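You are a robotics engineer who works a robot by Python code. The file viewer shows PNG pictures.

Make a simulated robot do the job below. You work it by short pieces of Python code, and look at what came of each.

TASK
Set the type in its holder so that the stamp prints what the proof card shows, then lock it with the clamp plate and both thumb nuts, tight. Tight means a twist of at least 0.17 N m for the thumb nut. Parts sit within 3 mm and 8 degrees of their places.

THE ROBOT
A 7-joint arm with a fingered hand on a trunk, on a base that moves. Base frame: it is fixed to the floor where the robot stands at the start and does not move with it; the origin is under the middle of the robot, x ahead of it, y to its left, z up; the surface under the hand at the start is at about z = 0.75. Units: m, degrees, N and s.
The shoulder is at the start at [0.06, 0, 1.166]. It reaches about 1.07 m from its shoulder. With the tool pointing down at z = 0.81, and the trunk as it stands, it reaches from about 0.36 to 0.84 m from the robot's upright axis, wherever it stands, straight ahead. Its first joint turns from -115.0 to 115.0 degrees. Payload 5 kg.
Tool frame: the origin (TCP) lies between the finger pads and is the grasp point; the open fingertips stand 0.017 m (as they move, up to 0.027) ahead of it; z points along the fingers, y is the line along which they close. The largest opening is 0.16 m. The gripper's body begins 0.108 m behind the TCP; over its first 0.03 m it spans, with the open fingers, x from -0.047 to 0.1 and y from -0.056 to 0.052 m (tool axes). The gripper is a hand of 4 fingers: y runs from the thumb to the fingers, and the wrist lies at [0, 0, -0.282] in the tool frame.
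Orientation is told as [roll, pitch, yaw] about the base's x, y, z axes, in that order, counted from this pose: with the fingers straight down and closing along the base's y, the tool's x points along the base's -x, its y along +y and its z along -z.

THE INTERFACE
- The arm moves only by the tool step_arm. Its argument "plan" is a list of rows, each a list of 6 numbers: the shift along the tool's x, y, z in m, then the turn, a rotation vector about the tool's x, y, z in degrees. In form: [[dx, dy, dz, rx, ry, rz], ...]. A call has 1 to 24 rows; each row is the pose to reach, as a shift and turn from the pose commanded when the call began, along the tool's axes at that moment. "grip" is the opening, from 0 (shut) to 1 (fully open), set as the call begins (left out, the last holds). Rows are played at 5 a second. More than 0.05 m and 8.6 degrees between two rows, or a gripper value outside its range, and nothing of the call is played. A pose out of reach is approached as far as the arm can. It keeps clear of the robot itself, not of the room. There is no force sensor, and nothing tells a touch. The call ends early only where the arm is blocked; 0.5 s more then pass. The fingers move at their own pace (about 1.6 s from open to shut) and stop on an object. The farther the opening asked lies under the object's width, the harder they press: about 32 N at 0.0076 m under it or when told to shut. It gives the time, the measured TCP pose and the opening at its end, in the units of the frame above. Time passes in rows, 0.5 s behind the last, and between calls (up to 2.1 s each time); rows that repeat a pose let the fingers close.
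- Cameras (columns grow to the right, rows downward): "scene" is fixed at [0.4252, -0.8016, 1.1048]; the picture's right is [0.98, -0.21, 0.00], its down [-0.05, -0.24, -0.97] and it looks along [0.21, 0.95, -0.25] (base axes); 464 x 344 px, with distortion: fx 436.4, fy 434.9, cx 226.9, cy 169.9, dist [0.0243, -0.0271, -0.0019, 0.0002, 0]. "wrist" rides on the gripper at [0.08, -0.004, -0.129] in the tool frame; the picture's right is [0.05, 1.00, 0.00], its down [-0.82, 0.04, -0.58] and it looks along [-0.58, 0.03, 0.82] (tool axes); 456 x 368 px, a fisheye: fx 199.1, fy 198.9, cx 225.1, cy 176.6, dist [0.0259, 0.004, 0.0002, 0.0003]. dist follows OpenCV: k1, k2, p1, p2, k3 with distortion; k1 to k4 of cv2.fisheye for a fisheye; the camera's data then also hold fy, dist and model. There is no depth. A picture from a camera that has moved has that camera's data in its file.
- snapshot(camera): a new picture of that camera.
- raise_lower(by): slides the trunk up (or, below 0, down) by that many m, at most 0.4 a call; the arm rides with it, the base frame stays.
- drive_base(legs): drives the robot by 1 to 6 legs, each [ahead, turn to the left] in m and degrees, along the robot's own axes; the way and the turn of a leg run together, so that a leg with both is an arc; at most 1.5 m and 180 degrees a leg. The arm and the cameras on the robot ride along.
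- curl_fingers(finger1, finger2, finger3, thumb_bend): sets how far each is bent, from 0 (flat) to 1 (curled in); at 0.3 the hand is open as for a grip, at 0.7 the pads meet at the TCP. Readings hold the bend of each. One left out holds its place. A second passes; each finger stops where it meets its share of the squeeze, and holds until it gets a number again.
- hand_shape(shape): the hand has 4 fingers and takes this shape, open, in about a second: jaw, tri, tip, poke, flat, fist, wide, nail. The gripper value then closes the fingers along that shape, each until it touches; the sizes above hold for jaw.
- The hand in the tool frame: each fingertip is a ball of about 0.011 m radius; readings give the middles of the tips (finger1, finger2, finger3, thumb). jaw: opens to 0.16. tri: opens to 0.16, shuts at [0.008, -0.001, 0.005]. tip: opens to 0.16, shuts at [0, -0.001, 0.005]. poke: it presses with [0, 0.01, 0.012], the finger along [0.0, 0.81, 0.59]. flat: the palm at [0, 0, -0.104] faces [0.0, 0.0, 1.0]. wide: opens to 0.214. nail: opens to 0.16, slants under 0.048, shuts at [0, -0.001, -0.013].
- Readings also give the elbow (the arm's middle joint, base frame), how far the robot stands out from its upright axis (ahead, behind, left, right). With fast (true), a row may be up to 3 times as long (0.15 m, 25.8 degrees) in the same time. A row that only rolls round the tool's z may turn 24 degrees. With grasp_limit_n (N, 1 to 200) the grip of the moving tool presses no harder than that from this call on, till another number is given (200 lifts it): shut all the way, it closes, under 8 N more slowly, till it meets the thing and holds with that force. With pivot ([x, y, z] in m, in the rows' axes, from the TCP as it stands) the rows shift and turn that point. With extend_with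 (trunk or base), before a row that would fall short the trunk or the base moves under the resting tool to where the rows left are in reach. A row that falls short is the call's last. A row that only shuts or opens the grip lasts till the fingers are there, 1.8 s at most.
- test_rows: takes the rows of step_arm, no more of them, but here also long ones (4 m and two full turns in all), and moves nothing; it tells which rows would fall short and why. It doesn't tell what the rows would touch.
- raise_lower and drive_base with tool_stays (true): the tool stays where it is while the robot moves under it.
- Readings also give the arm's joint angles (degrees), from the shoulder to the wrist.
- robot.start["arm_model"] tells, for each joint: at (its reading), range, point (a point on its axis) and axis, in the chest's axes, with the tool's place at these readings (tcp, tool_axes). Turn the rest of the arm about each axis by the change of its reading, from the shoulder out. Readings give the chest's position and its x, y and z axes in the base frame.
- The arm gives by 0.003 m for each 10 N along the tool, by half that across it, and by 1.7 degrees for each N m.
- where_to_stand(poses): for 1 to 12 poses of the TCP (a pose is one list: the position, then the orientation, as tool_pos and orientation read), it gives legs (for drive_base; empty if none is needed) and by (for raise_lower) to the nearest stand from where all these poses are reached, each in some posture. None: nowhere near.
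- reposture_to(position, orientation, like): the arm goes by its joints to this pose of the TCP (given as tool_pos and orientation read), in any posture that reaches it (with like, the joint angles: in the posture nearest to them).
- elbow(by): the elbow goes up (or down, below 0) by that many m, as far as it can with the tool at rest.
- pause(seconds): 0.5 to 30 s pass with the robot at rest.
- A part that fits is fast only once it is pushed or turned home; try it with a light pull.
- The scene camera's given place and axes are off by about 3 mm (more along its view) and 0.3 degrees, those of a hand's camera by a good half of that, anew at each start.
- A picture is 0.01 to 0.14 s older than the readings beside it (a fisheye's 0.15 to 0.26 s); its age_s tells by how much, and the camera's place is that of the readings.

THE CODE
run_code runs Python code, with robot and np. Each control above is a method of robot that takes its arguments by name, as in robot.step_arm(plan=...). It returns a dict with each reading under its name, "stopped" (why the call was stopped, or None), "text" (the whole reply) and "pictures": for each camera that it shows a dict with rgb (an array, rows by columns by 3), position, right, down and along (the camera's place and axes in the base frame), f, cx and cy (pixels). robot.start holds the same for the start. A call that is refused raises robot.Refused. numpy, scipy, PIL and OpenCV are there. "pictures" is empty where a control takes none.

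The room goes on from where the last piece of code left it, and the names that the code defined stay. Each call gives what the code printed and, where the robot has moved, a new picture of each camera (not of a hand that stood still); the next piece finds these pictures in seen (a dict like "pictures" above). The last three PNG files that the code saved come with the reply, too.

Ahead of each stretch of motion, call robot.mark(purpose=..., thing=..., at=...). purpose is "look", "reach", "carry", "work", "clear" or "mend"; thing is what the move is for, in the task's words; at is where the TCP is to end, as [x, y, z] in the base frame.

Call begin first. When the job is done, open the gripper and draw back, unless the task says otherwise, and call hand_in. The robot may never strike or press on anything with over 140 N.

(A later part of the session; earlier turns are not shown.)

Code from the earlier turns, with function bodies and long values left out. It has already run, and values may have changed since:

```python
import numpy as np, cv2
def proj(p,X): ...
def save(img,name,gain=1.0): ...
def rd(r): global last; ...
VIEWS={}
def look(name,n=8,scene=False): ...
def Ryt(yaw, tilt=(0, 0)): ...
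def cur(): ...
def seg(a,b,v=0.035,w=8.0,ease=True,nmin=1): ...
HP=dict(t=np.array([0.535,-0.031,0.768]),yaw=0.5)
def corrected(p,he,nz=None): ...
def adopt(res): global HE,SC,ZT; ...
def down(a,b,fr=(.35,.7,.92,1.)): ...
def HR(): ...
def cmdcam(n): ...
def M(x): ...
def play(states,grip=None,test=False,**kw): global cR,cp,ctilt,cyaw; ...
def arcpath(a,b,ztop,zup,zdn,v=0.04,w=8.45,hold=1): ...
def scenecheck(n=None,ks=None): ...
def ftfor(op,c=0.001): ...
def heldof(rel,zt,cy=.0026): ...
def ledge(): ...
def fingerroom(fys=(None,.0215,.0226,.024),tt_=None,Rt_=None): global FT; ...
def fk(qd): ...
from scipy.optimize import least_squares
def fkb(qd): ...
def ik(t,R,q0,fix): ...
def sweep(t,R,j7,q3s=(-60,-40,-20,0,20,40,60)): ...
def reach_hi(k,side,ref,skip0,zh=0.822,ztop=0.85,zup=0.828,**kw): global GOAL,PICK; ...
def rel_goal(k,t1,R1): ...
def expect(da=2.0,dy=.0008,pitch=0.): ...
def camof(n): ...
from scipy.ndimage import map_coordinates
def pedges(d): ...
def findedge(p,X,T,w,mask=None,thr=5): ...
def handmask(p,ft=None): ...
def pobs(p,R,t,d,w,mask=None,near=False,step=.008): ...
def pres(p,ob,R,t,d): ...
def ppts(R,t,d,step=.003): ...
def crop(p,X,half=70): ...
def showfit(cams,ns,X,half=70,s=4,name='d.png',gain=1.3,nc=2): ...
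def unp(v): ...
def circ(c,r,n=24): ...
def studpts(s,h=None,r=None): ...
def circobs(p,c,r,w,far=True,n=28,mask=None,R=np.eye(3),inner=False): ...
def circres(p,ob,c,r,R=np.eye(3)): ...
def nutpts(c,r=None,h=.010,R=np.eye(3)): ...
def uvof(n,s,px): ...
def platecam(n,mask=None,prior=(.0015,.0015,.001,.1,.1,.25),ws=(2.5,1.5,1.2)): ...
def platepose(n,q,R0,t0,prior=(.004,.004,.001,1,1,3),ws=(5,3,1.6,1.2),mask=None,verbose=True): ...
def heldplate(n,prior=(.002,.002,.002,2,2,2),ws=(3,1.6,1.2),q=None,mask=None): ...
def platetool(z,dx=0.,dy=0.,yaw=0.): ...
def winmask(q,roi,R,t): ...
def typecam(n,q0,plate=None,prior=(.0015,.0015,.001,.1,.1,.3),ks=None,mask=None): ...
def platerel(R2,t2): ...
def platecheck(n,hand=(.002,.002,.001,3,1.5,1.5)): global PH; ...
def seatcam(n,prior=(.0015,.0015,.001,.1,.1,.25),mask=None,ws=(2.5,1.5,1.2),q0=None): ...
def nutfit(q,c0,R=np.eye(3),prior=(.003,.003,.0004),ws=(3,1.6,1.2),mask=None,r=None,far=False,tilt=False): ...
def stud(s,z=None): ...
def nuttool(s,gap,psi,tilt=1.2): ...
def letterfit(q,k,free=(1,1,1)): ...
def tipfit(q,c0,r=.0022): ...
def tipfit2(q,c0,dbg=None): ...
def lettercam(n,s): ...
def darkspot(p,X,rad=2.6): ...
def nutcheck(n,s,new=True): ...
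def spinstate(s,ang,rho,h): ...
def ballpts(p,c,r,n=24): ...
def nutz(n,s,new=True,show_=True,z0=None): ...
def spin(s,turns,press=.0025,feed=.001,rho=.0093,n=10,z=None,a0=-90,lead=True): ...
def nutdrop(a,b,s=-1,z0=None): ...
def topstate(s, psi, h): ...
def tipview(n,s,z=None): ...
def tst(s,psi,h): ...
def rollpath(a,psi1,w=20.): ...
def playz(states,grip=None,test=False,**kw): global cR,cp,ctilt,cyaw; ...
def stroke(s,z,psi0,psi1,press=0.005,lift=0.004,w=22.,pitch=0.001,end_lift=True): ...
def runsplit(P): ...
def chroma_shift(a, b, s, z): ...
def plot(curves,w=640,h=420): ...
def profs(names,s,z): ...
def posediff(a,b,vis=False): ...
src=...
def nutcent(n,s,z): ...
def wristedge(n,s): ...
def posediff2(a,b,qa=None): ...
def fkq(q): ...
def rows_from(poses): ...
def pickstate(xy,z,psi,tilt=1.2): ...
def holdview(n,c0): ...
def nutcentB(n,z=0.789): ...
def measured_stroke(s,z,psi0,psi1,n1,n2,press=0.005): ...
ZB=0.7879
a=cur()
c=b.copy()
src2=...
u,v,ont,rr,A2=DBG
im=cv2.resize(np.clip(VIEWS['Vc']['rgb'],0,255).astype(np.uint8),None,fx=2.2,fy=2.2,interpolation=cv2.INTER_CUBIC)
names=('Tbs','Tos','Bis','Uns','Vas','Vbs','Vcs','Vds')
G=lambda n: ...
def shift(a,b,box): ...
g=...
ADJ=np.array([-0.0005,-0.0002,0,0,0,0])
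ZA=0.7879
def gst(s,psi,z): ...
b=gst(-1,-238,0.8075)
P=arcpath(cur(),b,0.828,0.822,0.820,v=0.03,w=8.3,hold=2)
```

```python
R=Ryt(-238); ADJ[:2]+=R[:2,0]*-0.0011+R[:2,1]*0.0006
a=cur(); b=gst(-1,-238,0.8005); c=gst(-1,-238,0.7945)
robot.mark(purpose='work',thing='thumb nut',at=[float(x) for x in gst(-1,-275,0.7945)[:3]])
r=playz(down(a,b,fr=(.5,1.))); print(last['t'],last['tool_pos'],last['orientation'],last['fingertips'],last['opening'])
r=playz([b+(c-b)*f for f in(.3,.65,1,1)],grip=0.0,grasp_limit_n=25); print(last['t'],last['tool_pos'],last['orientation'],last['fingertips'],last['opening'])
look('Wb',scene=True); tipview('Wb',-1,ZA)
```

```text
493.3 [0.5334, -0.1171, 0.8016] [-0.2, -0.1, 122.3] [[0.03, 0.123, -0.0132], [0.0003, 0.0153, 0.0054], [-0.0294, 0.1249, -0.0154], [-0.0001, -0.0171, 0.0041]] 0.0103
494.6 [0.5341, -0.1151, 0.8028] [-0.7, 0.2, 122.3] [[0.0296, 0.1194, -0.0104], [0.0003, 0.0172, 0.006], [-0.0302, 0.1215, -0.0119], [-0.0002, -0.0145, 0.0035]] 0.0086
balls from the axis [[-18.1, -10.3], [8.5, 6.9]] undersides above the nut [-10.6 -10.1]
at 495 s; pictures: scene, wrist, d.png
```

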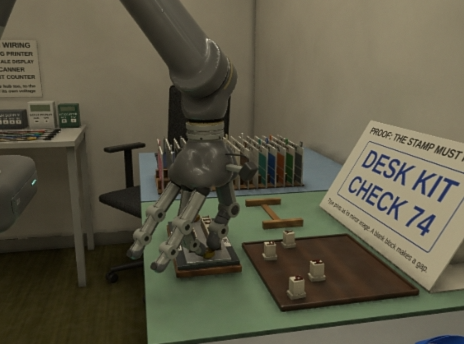

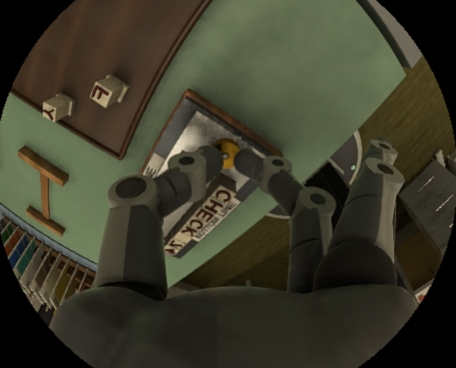

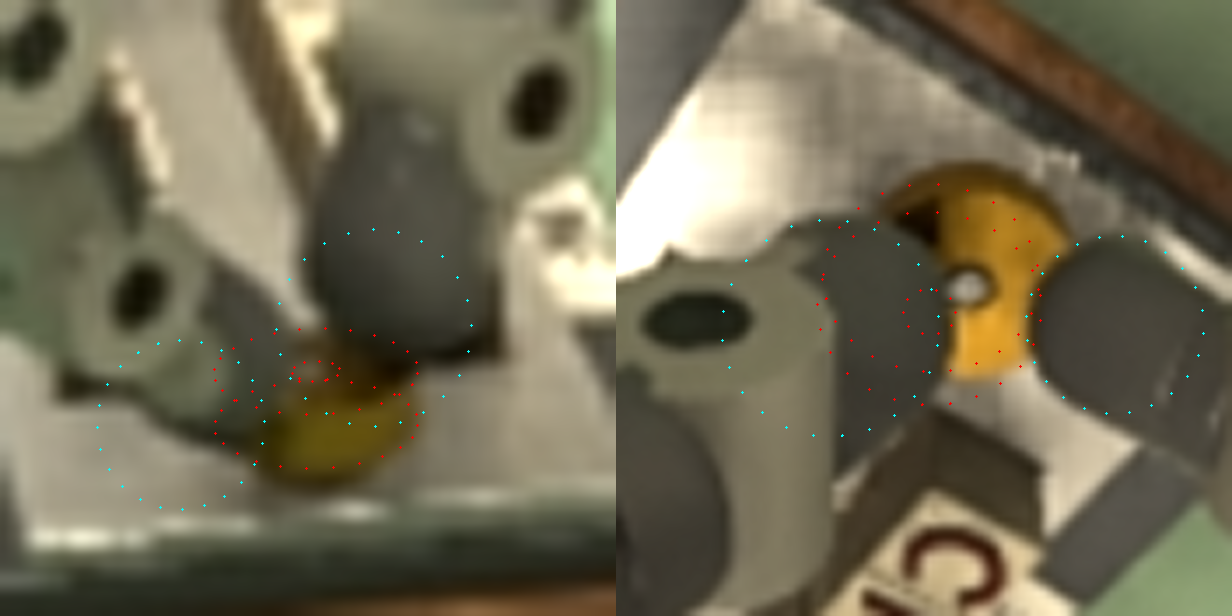

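```python
a=cur(); S=seg(a,gst(-1,-275,0.7945),w=6); S=np.array([gst(-1,s_[3],0.7945) for s_ in S]); P=np.vstack([S,S[-1],S[-1],S[-1]])
r=playz(P); print(last['t'],last['tool_pos'],last['orientation'],last['fingertips'],last['opening'],last['joint angles'],cur())
look('Wc',scene=True); tipview('Wc',-1,ZA)
for n in ('Was','Wbs','Wcs'): print(n,'near right corner',shift('Bis',n,(230,260,248,278)),'near left',shift('Bis',n,(170,266,186,282)))
```

```text
497.3 [0.5351, -0.1143, 0.8016] [-0.5, -0.3, 85.8] [[0.0301, 0.0956, 0.005], [-0.0005, 0.0143, 0.005], [-0.0292, 0.0968, 0.0032], [0.0, -0.0106, 0.003]] 0.0083 [-15.4, 21.4, -34.9, 124.3, 8.1, 45.6, 139.2] [   0.53151241   -0.11389459    0.7945     -275.            0.            0.        ]
balls from the axis [[-18.3, 2.4], [6.5, -0.3]] undersides above the nut [-9.6 -9.6]
Was near right corner [ 0.   -0.06] near left [0.1  0.11]
Wbs near right corner [ 0.01 -0.09] near left [0.21 0.25]
Wcs near right corner [-0.   -0.03] near left [0.06 0.13]
at 497 s; pictures: scene, wrist, d.png
```

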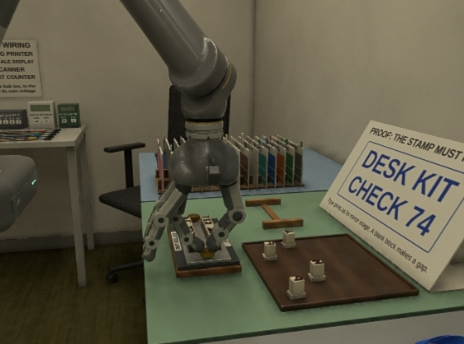

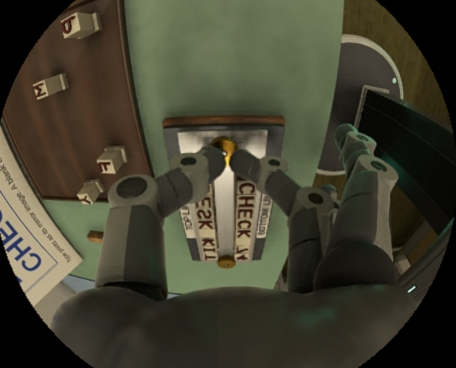

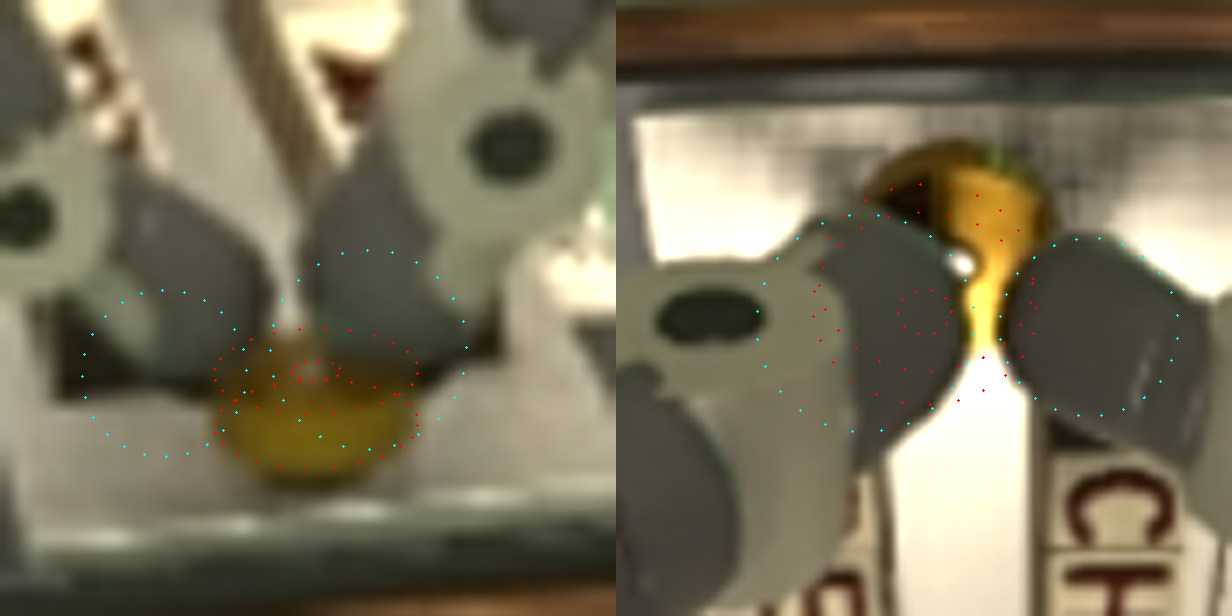

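```python
a=cur(); b=a+[0.0026,0,0.006,0,0,0]; c=b+[0,0,0.0095,0,0,0]
robot.mark(purpose='clear',thing='thumb nut',at=[float(x) for x in c[:3]])
r=playz([a+(b-a)*[1,1,.5,1,1,1],b]); print(last['t'],last['tool_pos'],last['orientation'],last['fingertips'],last['opening'])
r=playz([b+(c-b)*.5,c,c,c,c],grip=0.10); print(last['t'],last['tool_pos'],last['orientation'],last['fingertips'],last['opening'])
look('Wd',scene=True); tipview('Wd',-1,ZA)
posediff3('Wc','Wd'); posediff3('Wa','Wb')
for n in ('Wcs','Wds'): print(n,'near right corner',shift('Bis',n,(230,260,248,278)),'near left',shift('Bis',n,(170,266,186,282)))
```

```text
498.0 [0.5353, -0.1143, 0.8017] [-0.1, -0.1, 85.7] [[0.03, 0.0937, 0.005], [-0.0005, 0.0143, 0.005], [-0.0302, 0.0942, 0.0039], [0.0, -0.0106, 0.003]] 0.0074
499.1 [0.5338, -0.1155, 0.8087] [0.1, -0.1, 85.0] [[0.0303, 0.1241, -0.0144], [-0.0002, 0.0191, 0.008], [-0.0298, 0.1254, -0.0157], [-0.0001, -0.0213, 0.0039]] 0.0158
balls from the axis [[-20.5, 2.5], [19.7, -1.1]] undersides above the nut [2.9 5. ]
Wc Wd 108 shift mm [-0.05 -1.05  6.01] turn deg [-0.088  0.67  -0.683] +- [0.022 0.031 0.013]
Wa Wb 120 shift mm [ 1.99  2.12 -3.46] turn deg [ 0.184 -0.84   0.169] +- [0.017 0.02  0.007]
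Wcs near right corner [-0.   -0.03] near left [0.06 0.13]
Wds near right corner [ 0.   -0.03] near left [-0.06  0.06]
at 499 s; pictures: scene, wrist, d.png
```

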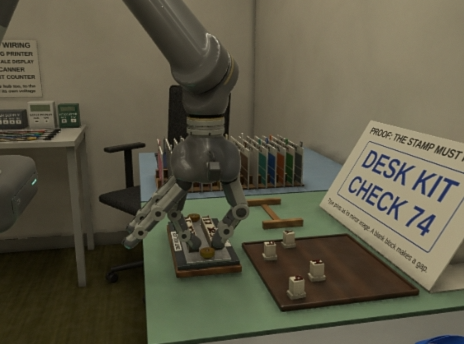

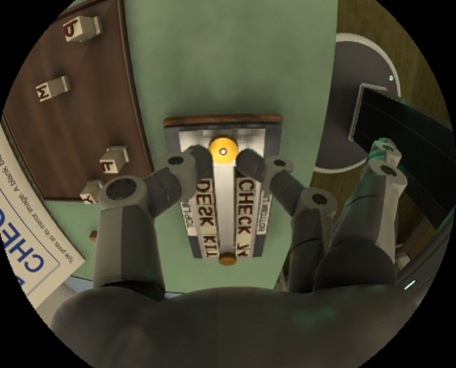

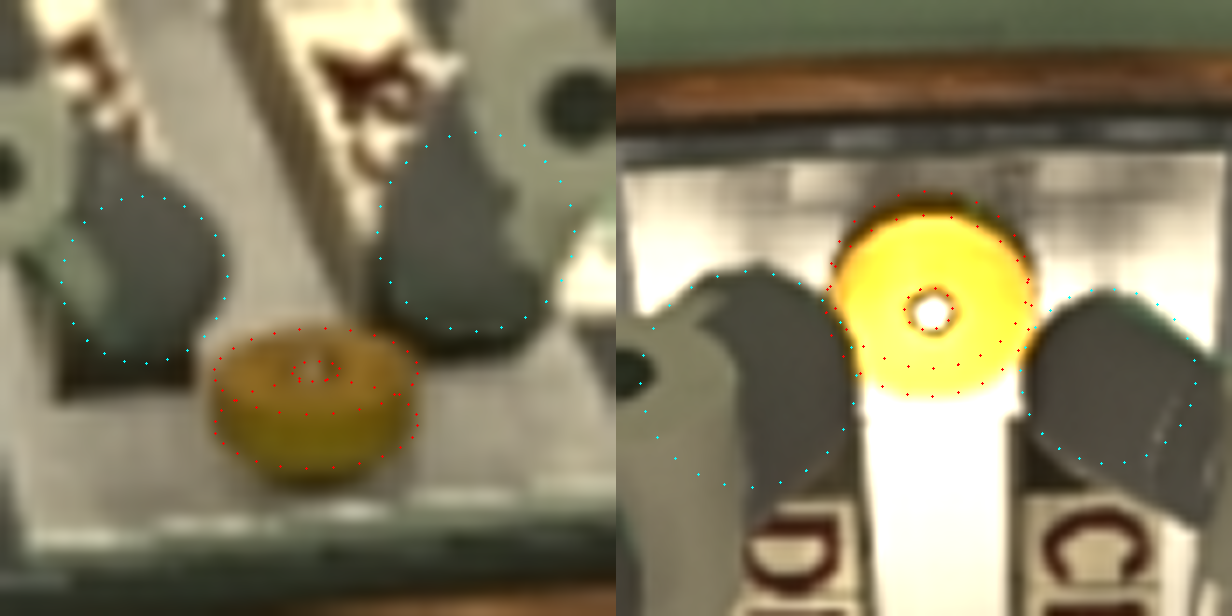

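```python
a=cur(); b=np.array([0.515,-0.075,0.905,-272,0,0])
robot.mark(purpose='clear',thing='thumb nut',at=[float(x) for x in b[:3]])
P=np.array([np.r_[a[:2]+(b[:2]-a[:2])*g_,a[2]+(b[2]-a[2])*f,a[3]+(b[3]-a[3])*g_,0,0] for f,g_ in((.1,0),(.27,.05),(.47,.25),(.67,.52),(.84,.78),(.95,.94),(1,1),(1,1))])
r=playz(P,grip=1.0); print(last['t'],last['tool_pos'],last['orientation'],last['opening'],last['fingertips'])
look('Z',scene=True); scenecheck('Zs')
q=cmdcam('Z'); p=corrected(VIEWS['Zs'],SC)
# top view of the holder, as seen and mirrored (as it prints)
ys=np.arange(-.125,.125,.00025); xs=np.arange(-.065,.065,.00025); Yg,Xg=np.meshgrid(ys,xs); W=HP['t']+np.stack([-Xg,-Yg,np.full_like(Xg,.0235)],-1).reshape(-1,3)@HR().T
uv=proj(q,W).reshape(*Xg.shape,2).astype(np.float32); top=np.clip(cv2.remap(q['rgb'].astype(np.float32),uv[...,0],uv[...,1],cv2.INTER_CUBIC)*1.15,0,255).astype(np.uint8)
save(np.vstack([top,top[:,::-1]]),'d.png')
save(cv2.resize(np.clip(p['rgb'][150:320,140:464]*1.3,0,255).astype(np.uint8),None,fx=4,fy=4,interpolation=cv2.INTER_CUBIC),'e.png')
```

```text
500.8 [0.5148, -0.0752, 0.9024] [-0.1, -0.1, 87.9] 0.1597 [[0.03, 0.1231, -0.0131], [0.0007, 0.0908, 0.0066], [-0.0298, 0.1254, -0.0157], [0.0004, -0.0934, 0.0037]]
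[('Y', [-0.2, -0.4], 15.3), ('F', [0.6, -0.2], 12.0), ('P', [1.0, -0.3], 6.5), ('M', [0.4, -0.5], 6.7)]
at 501 s; pictures: scene, wrist, d.png, e.png
```

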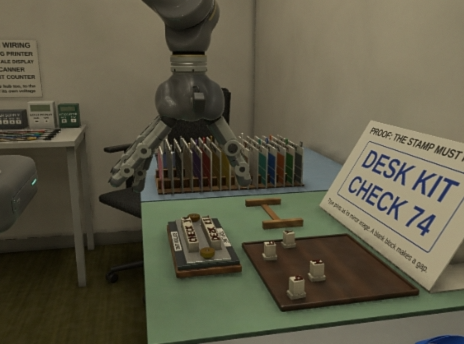

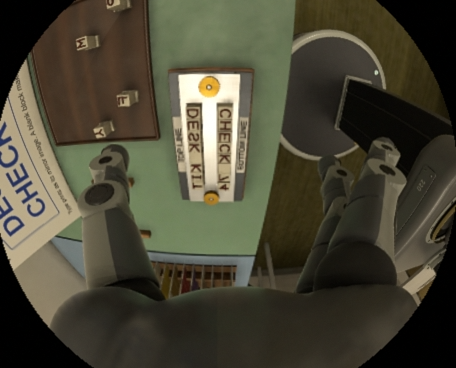

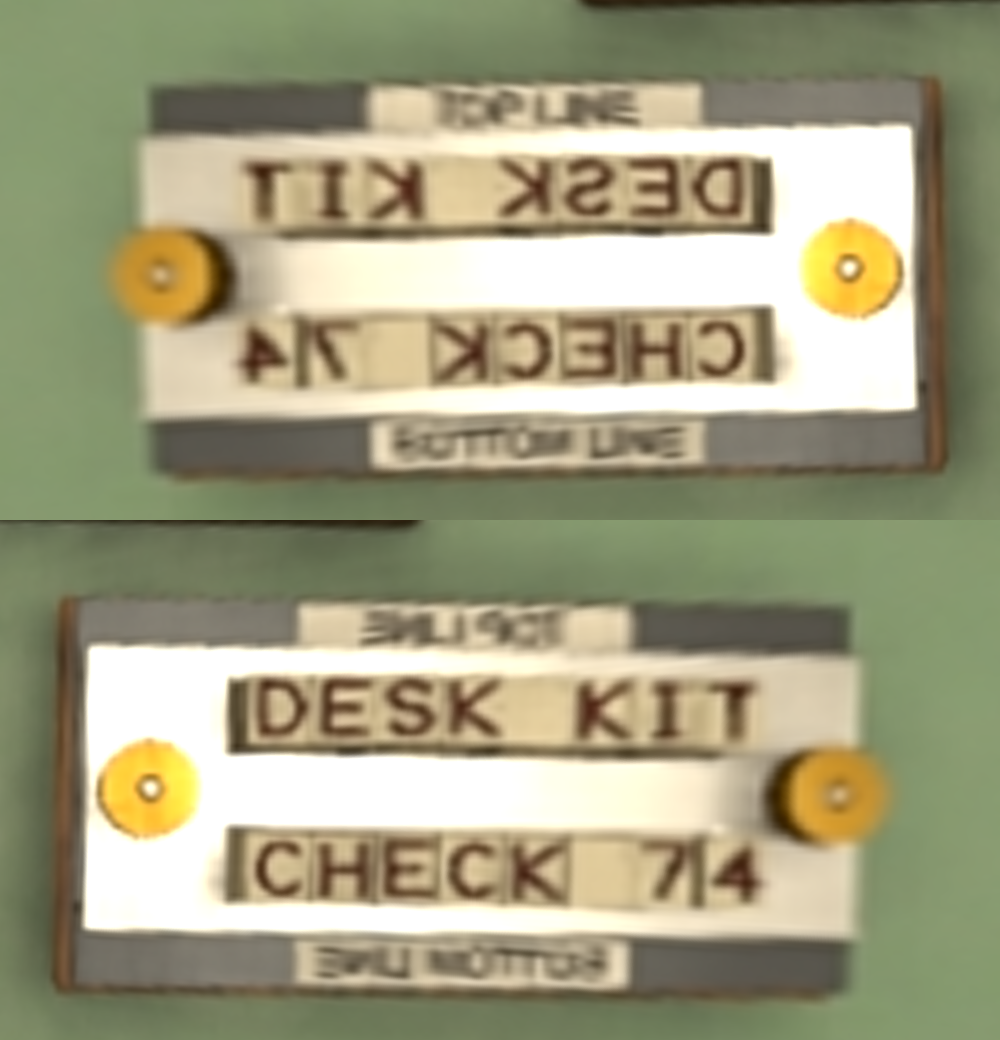

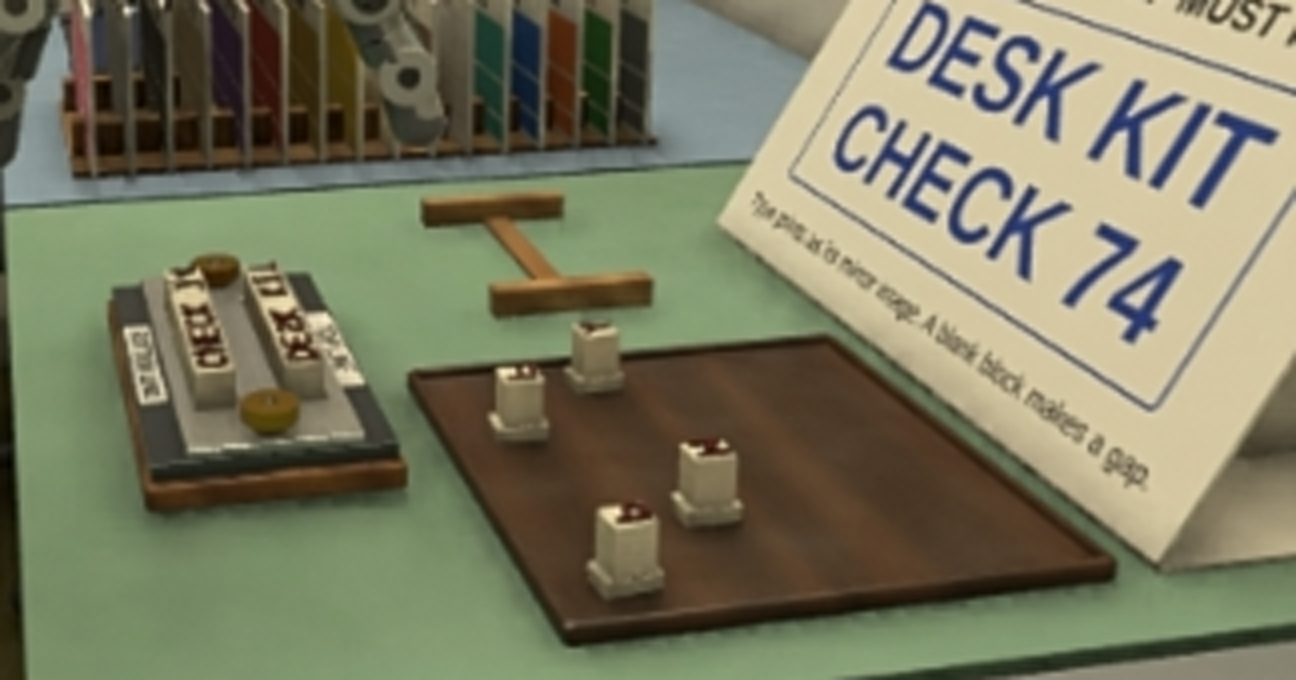

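Request:
hand_in()

```text
Handed in.
```

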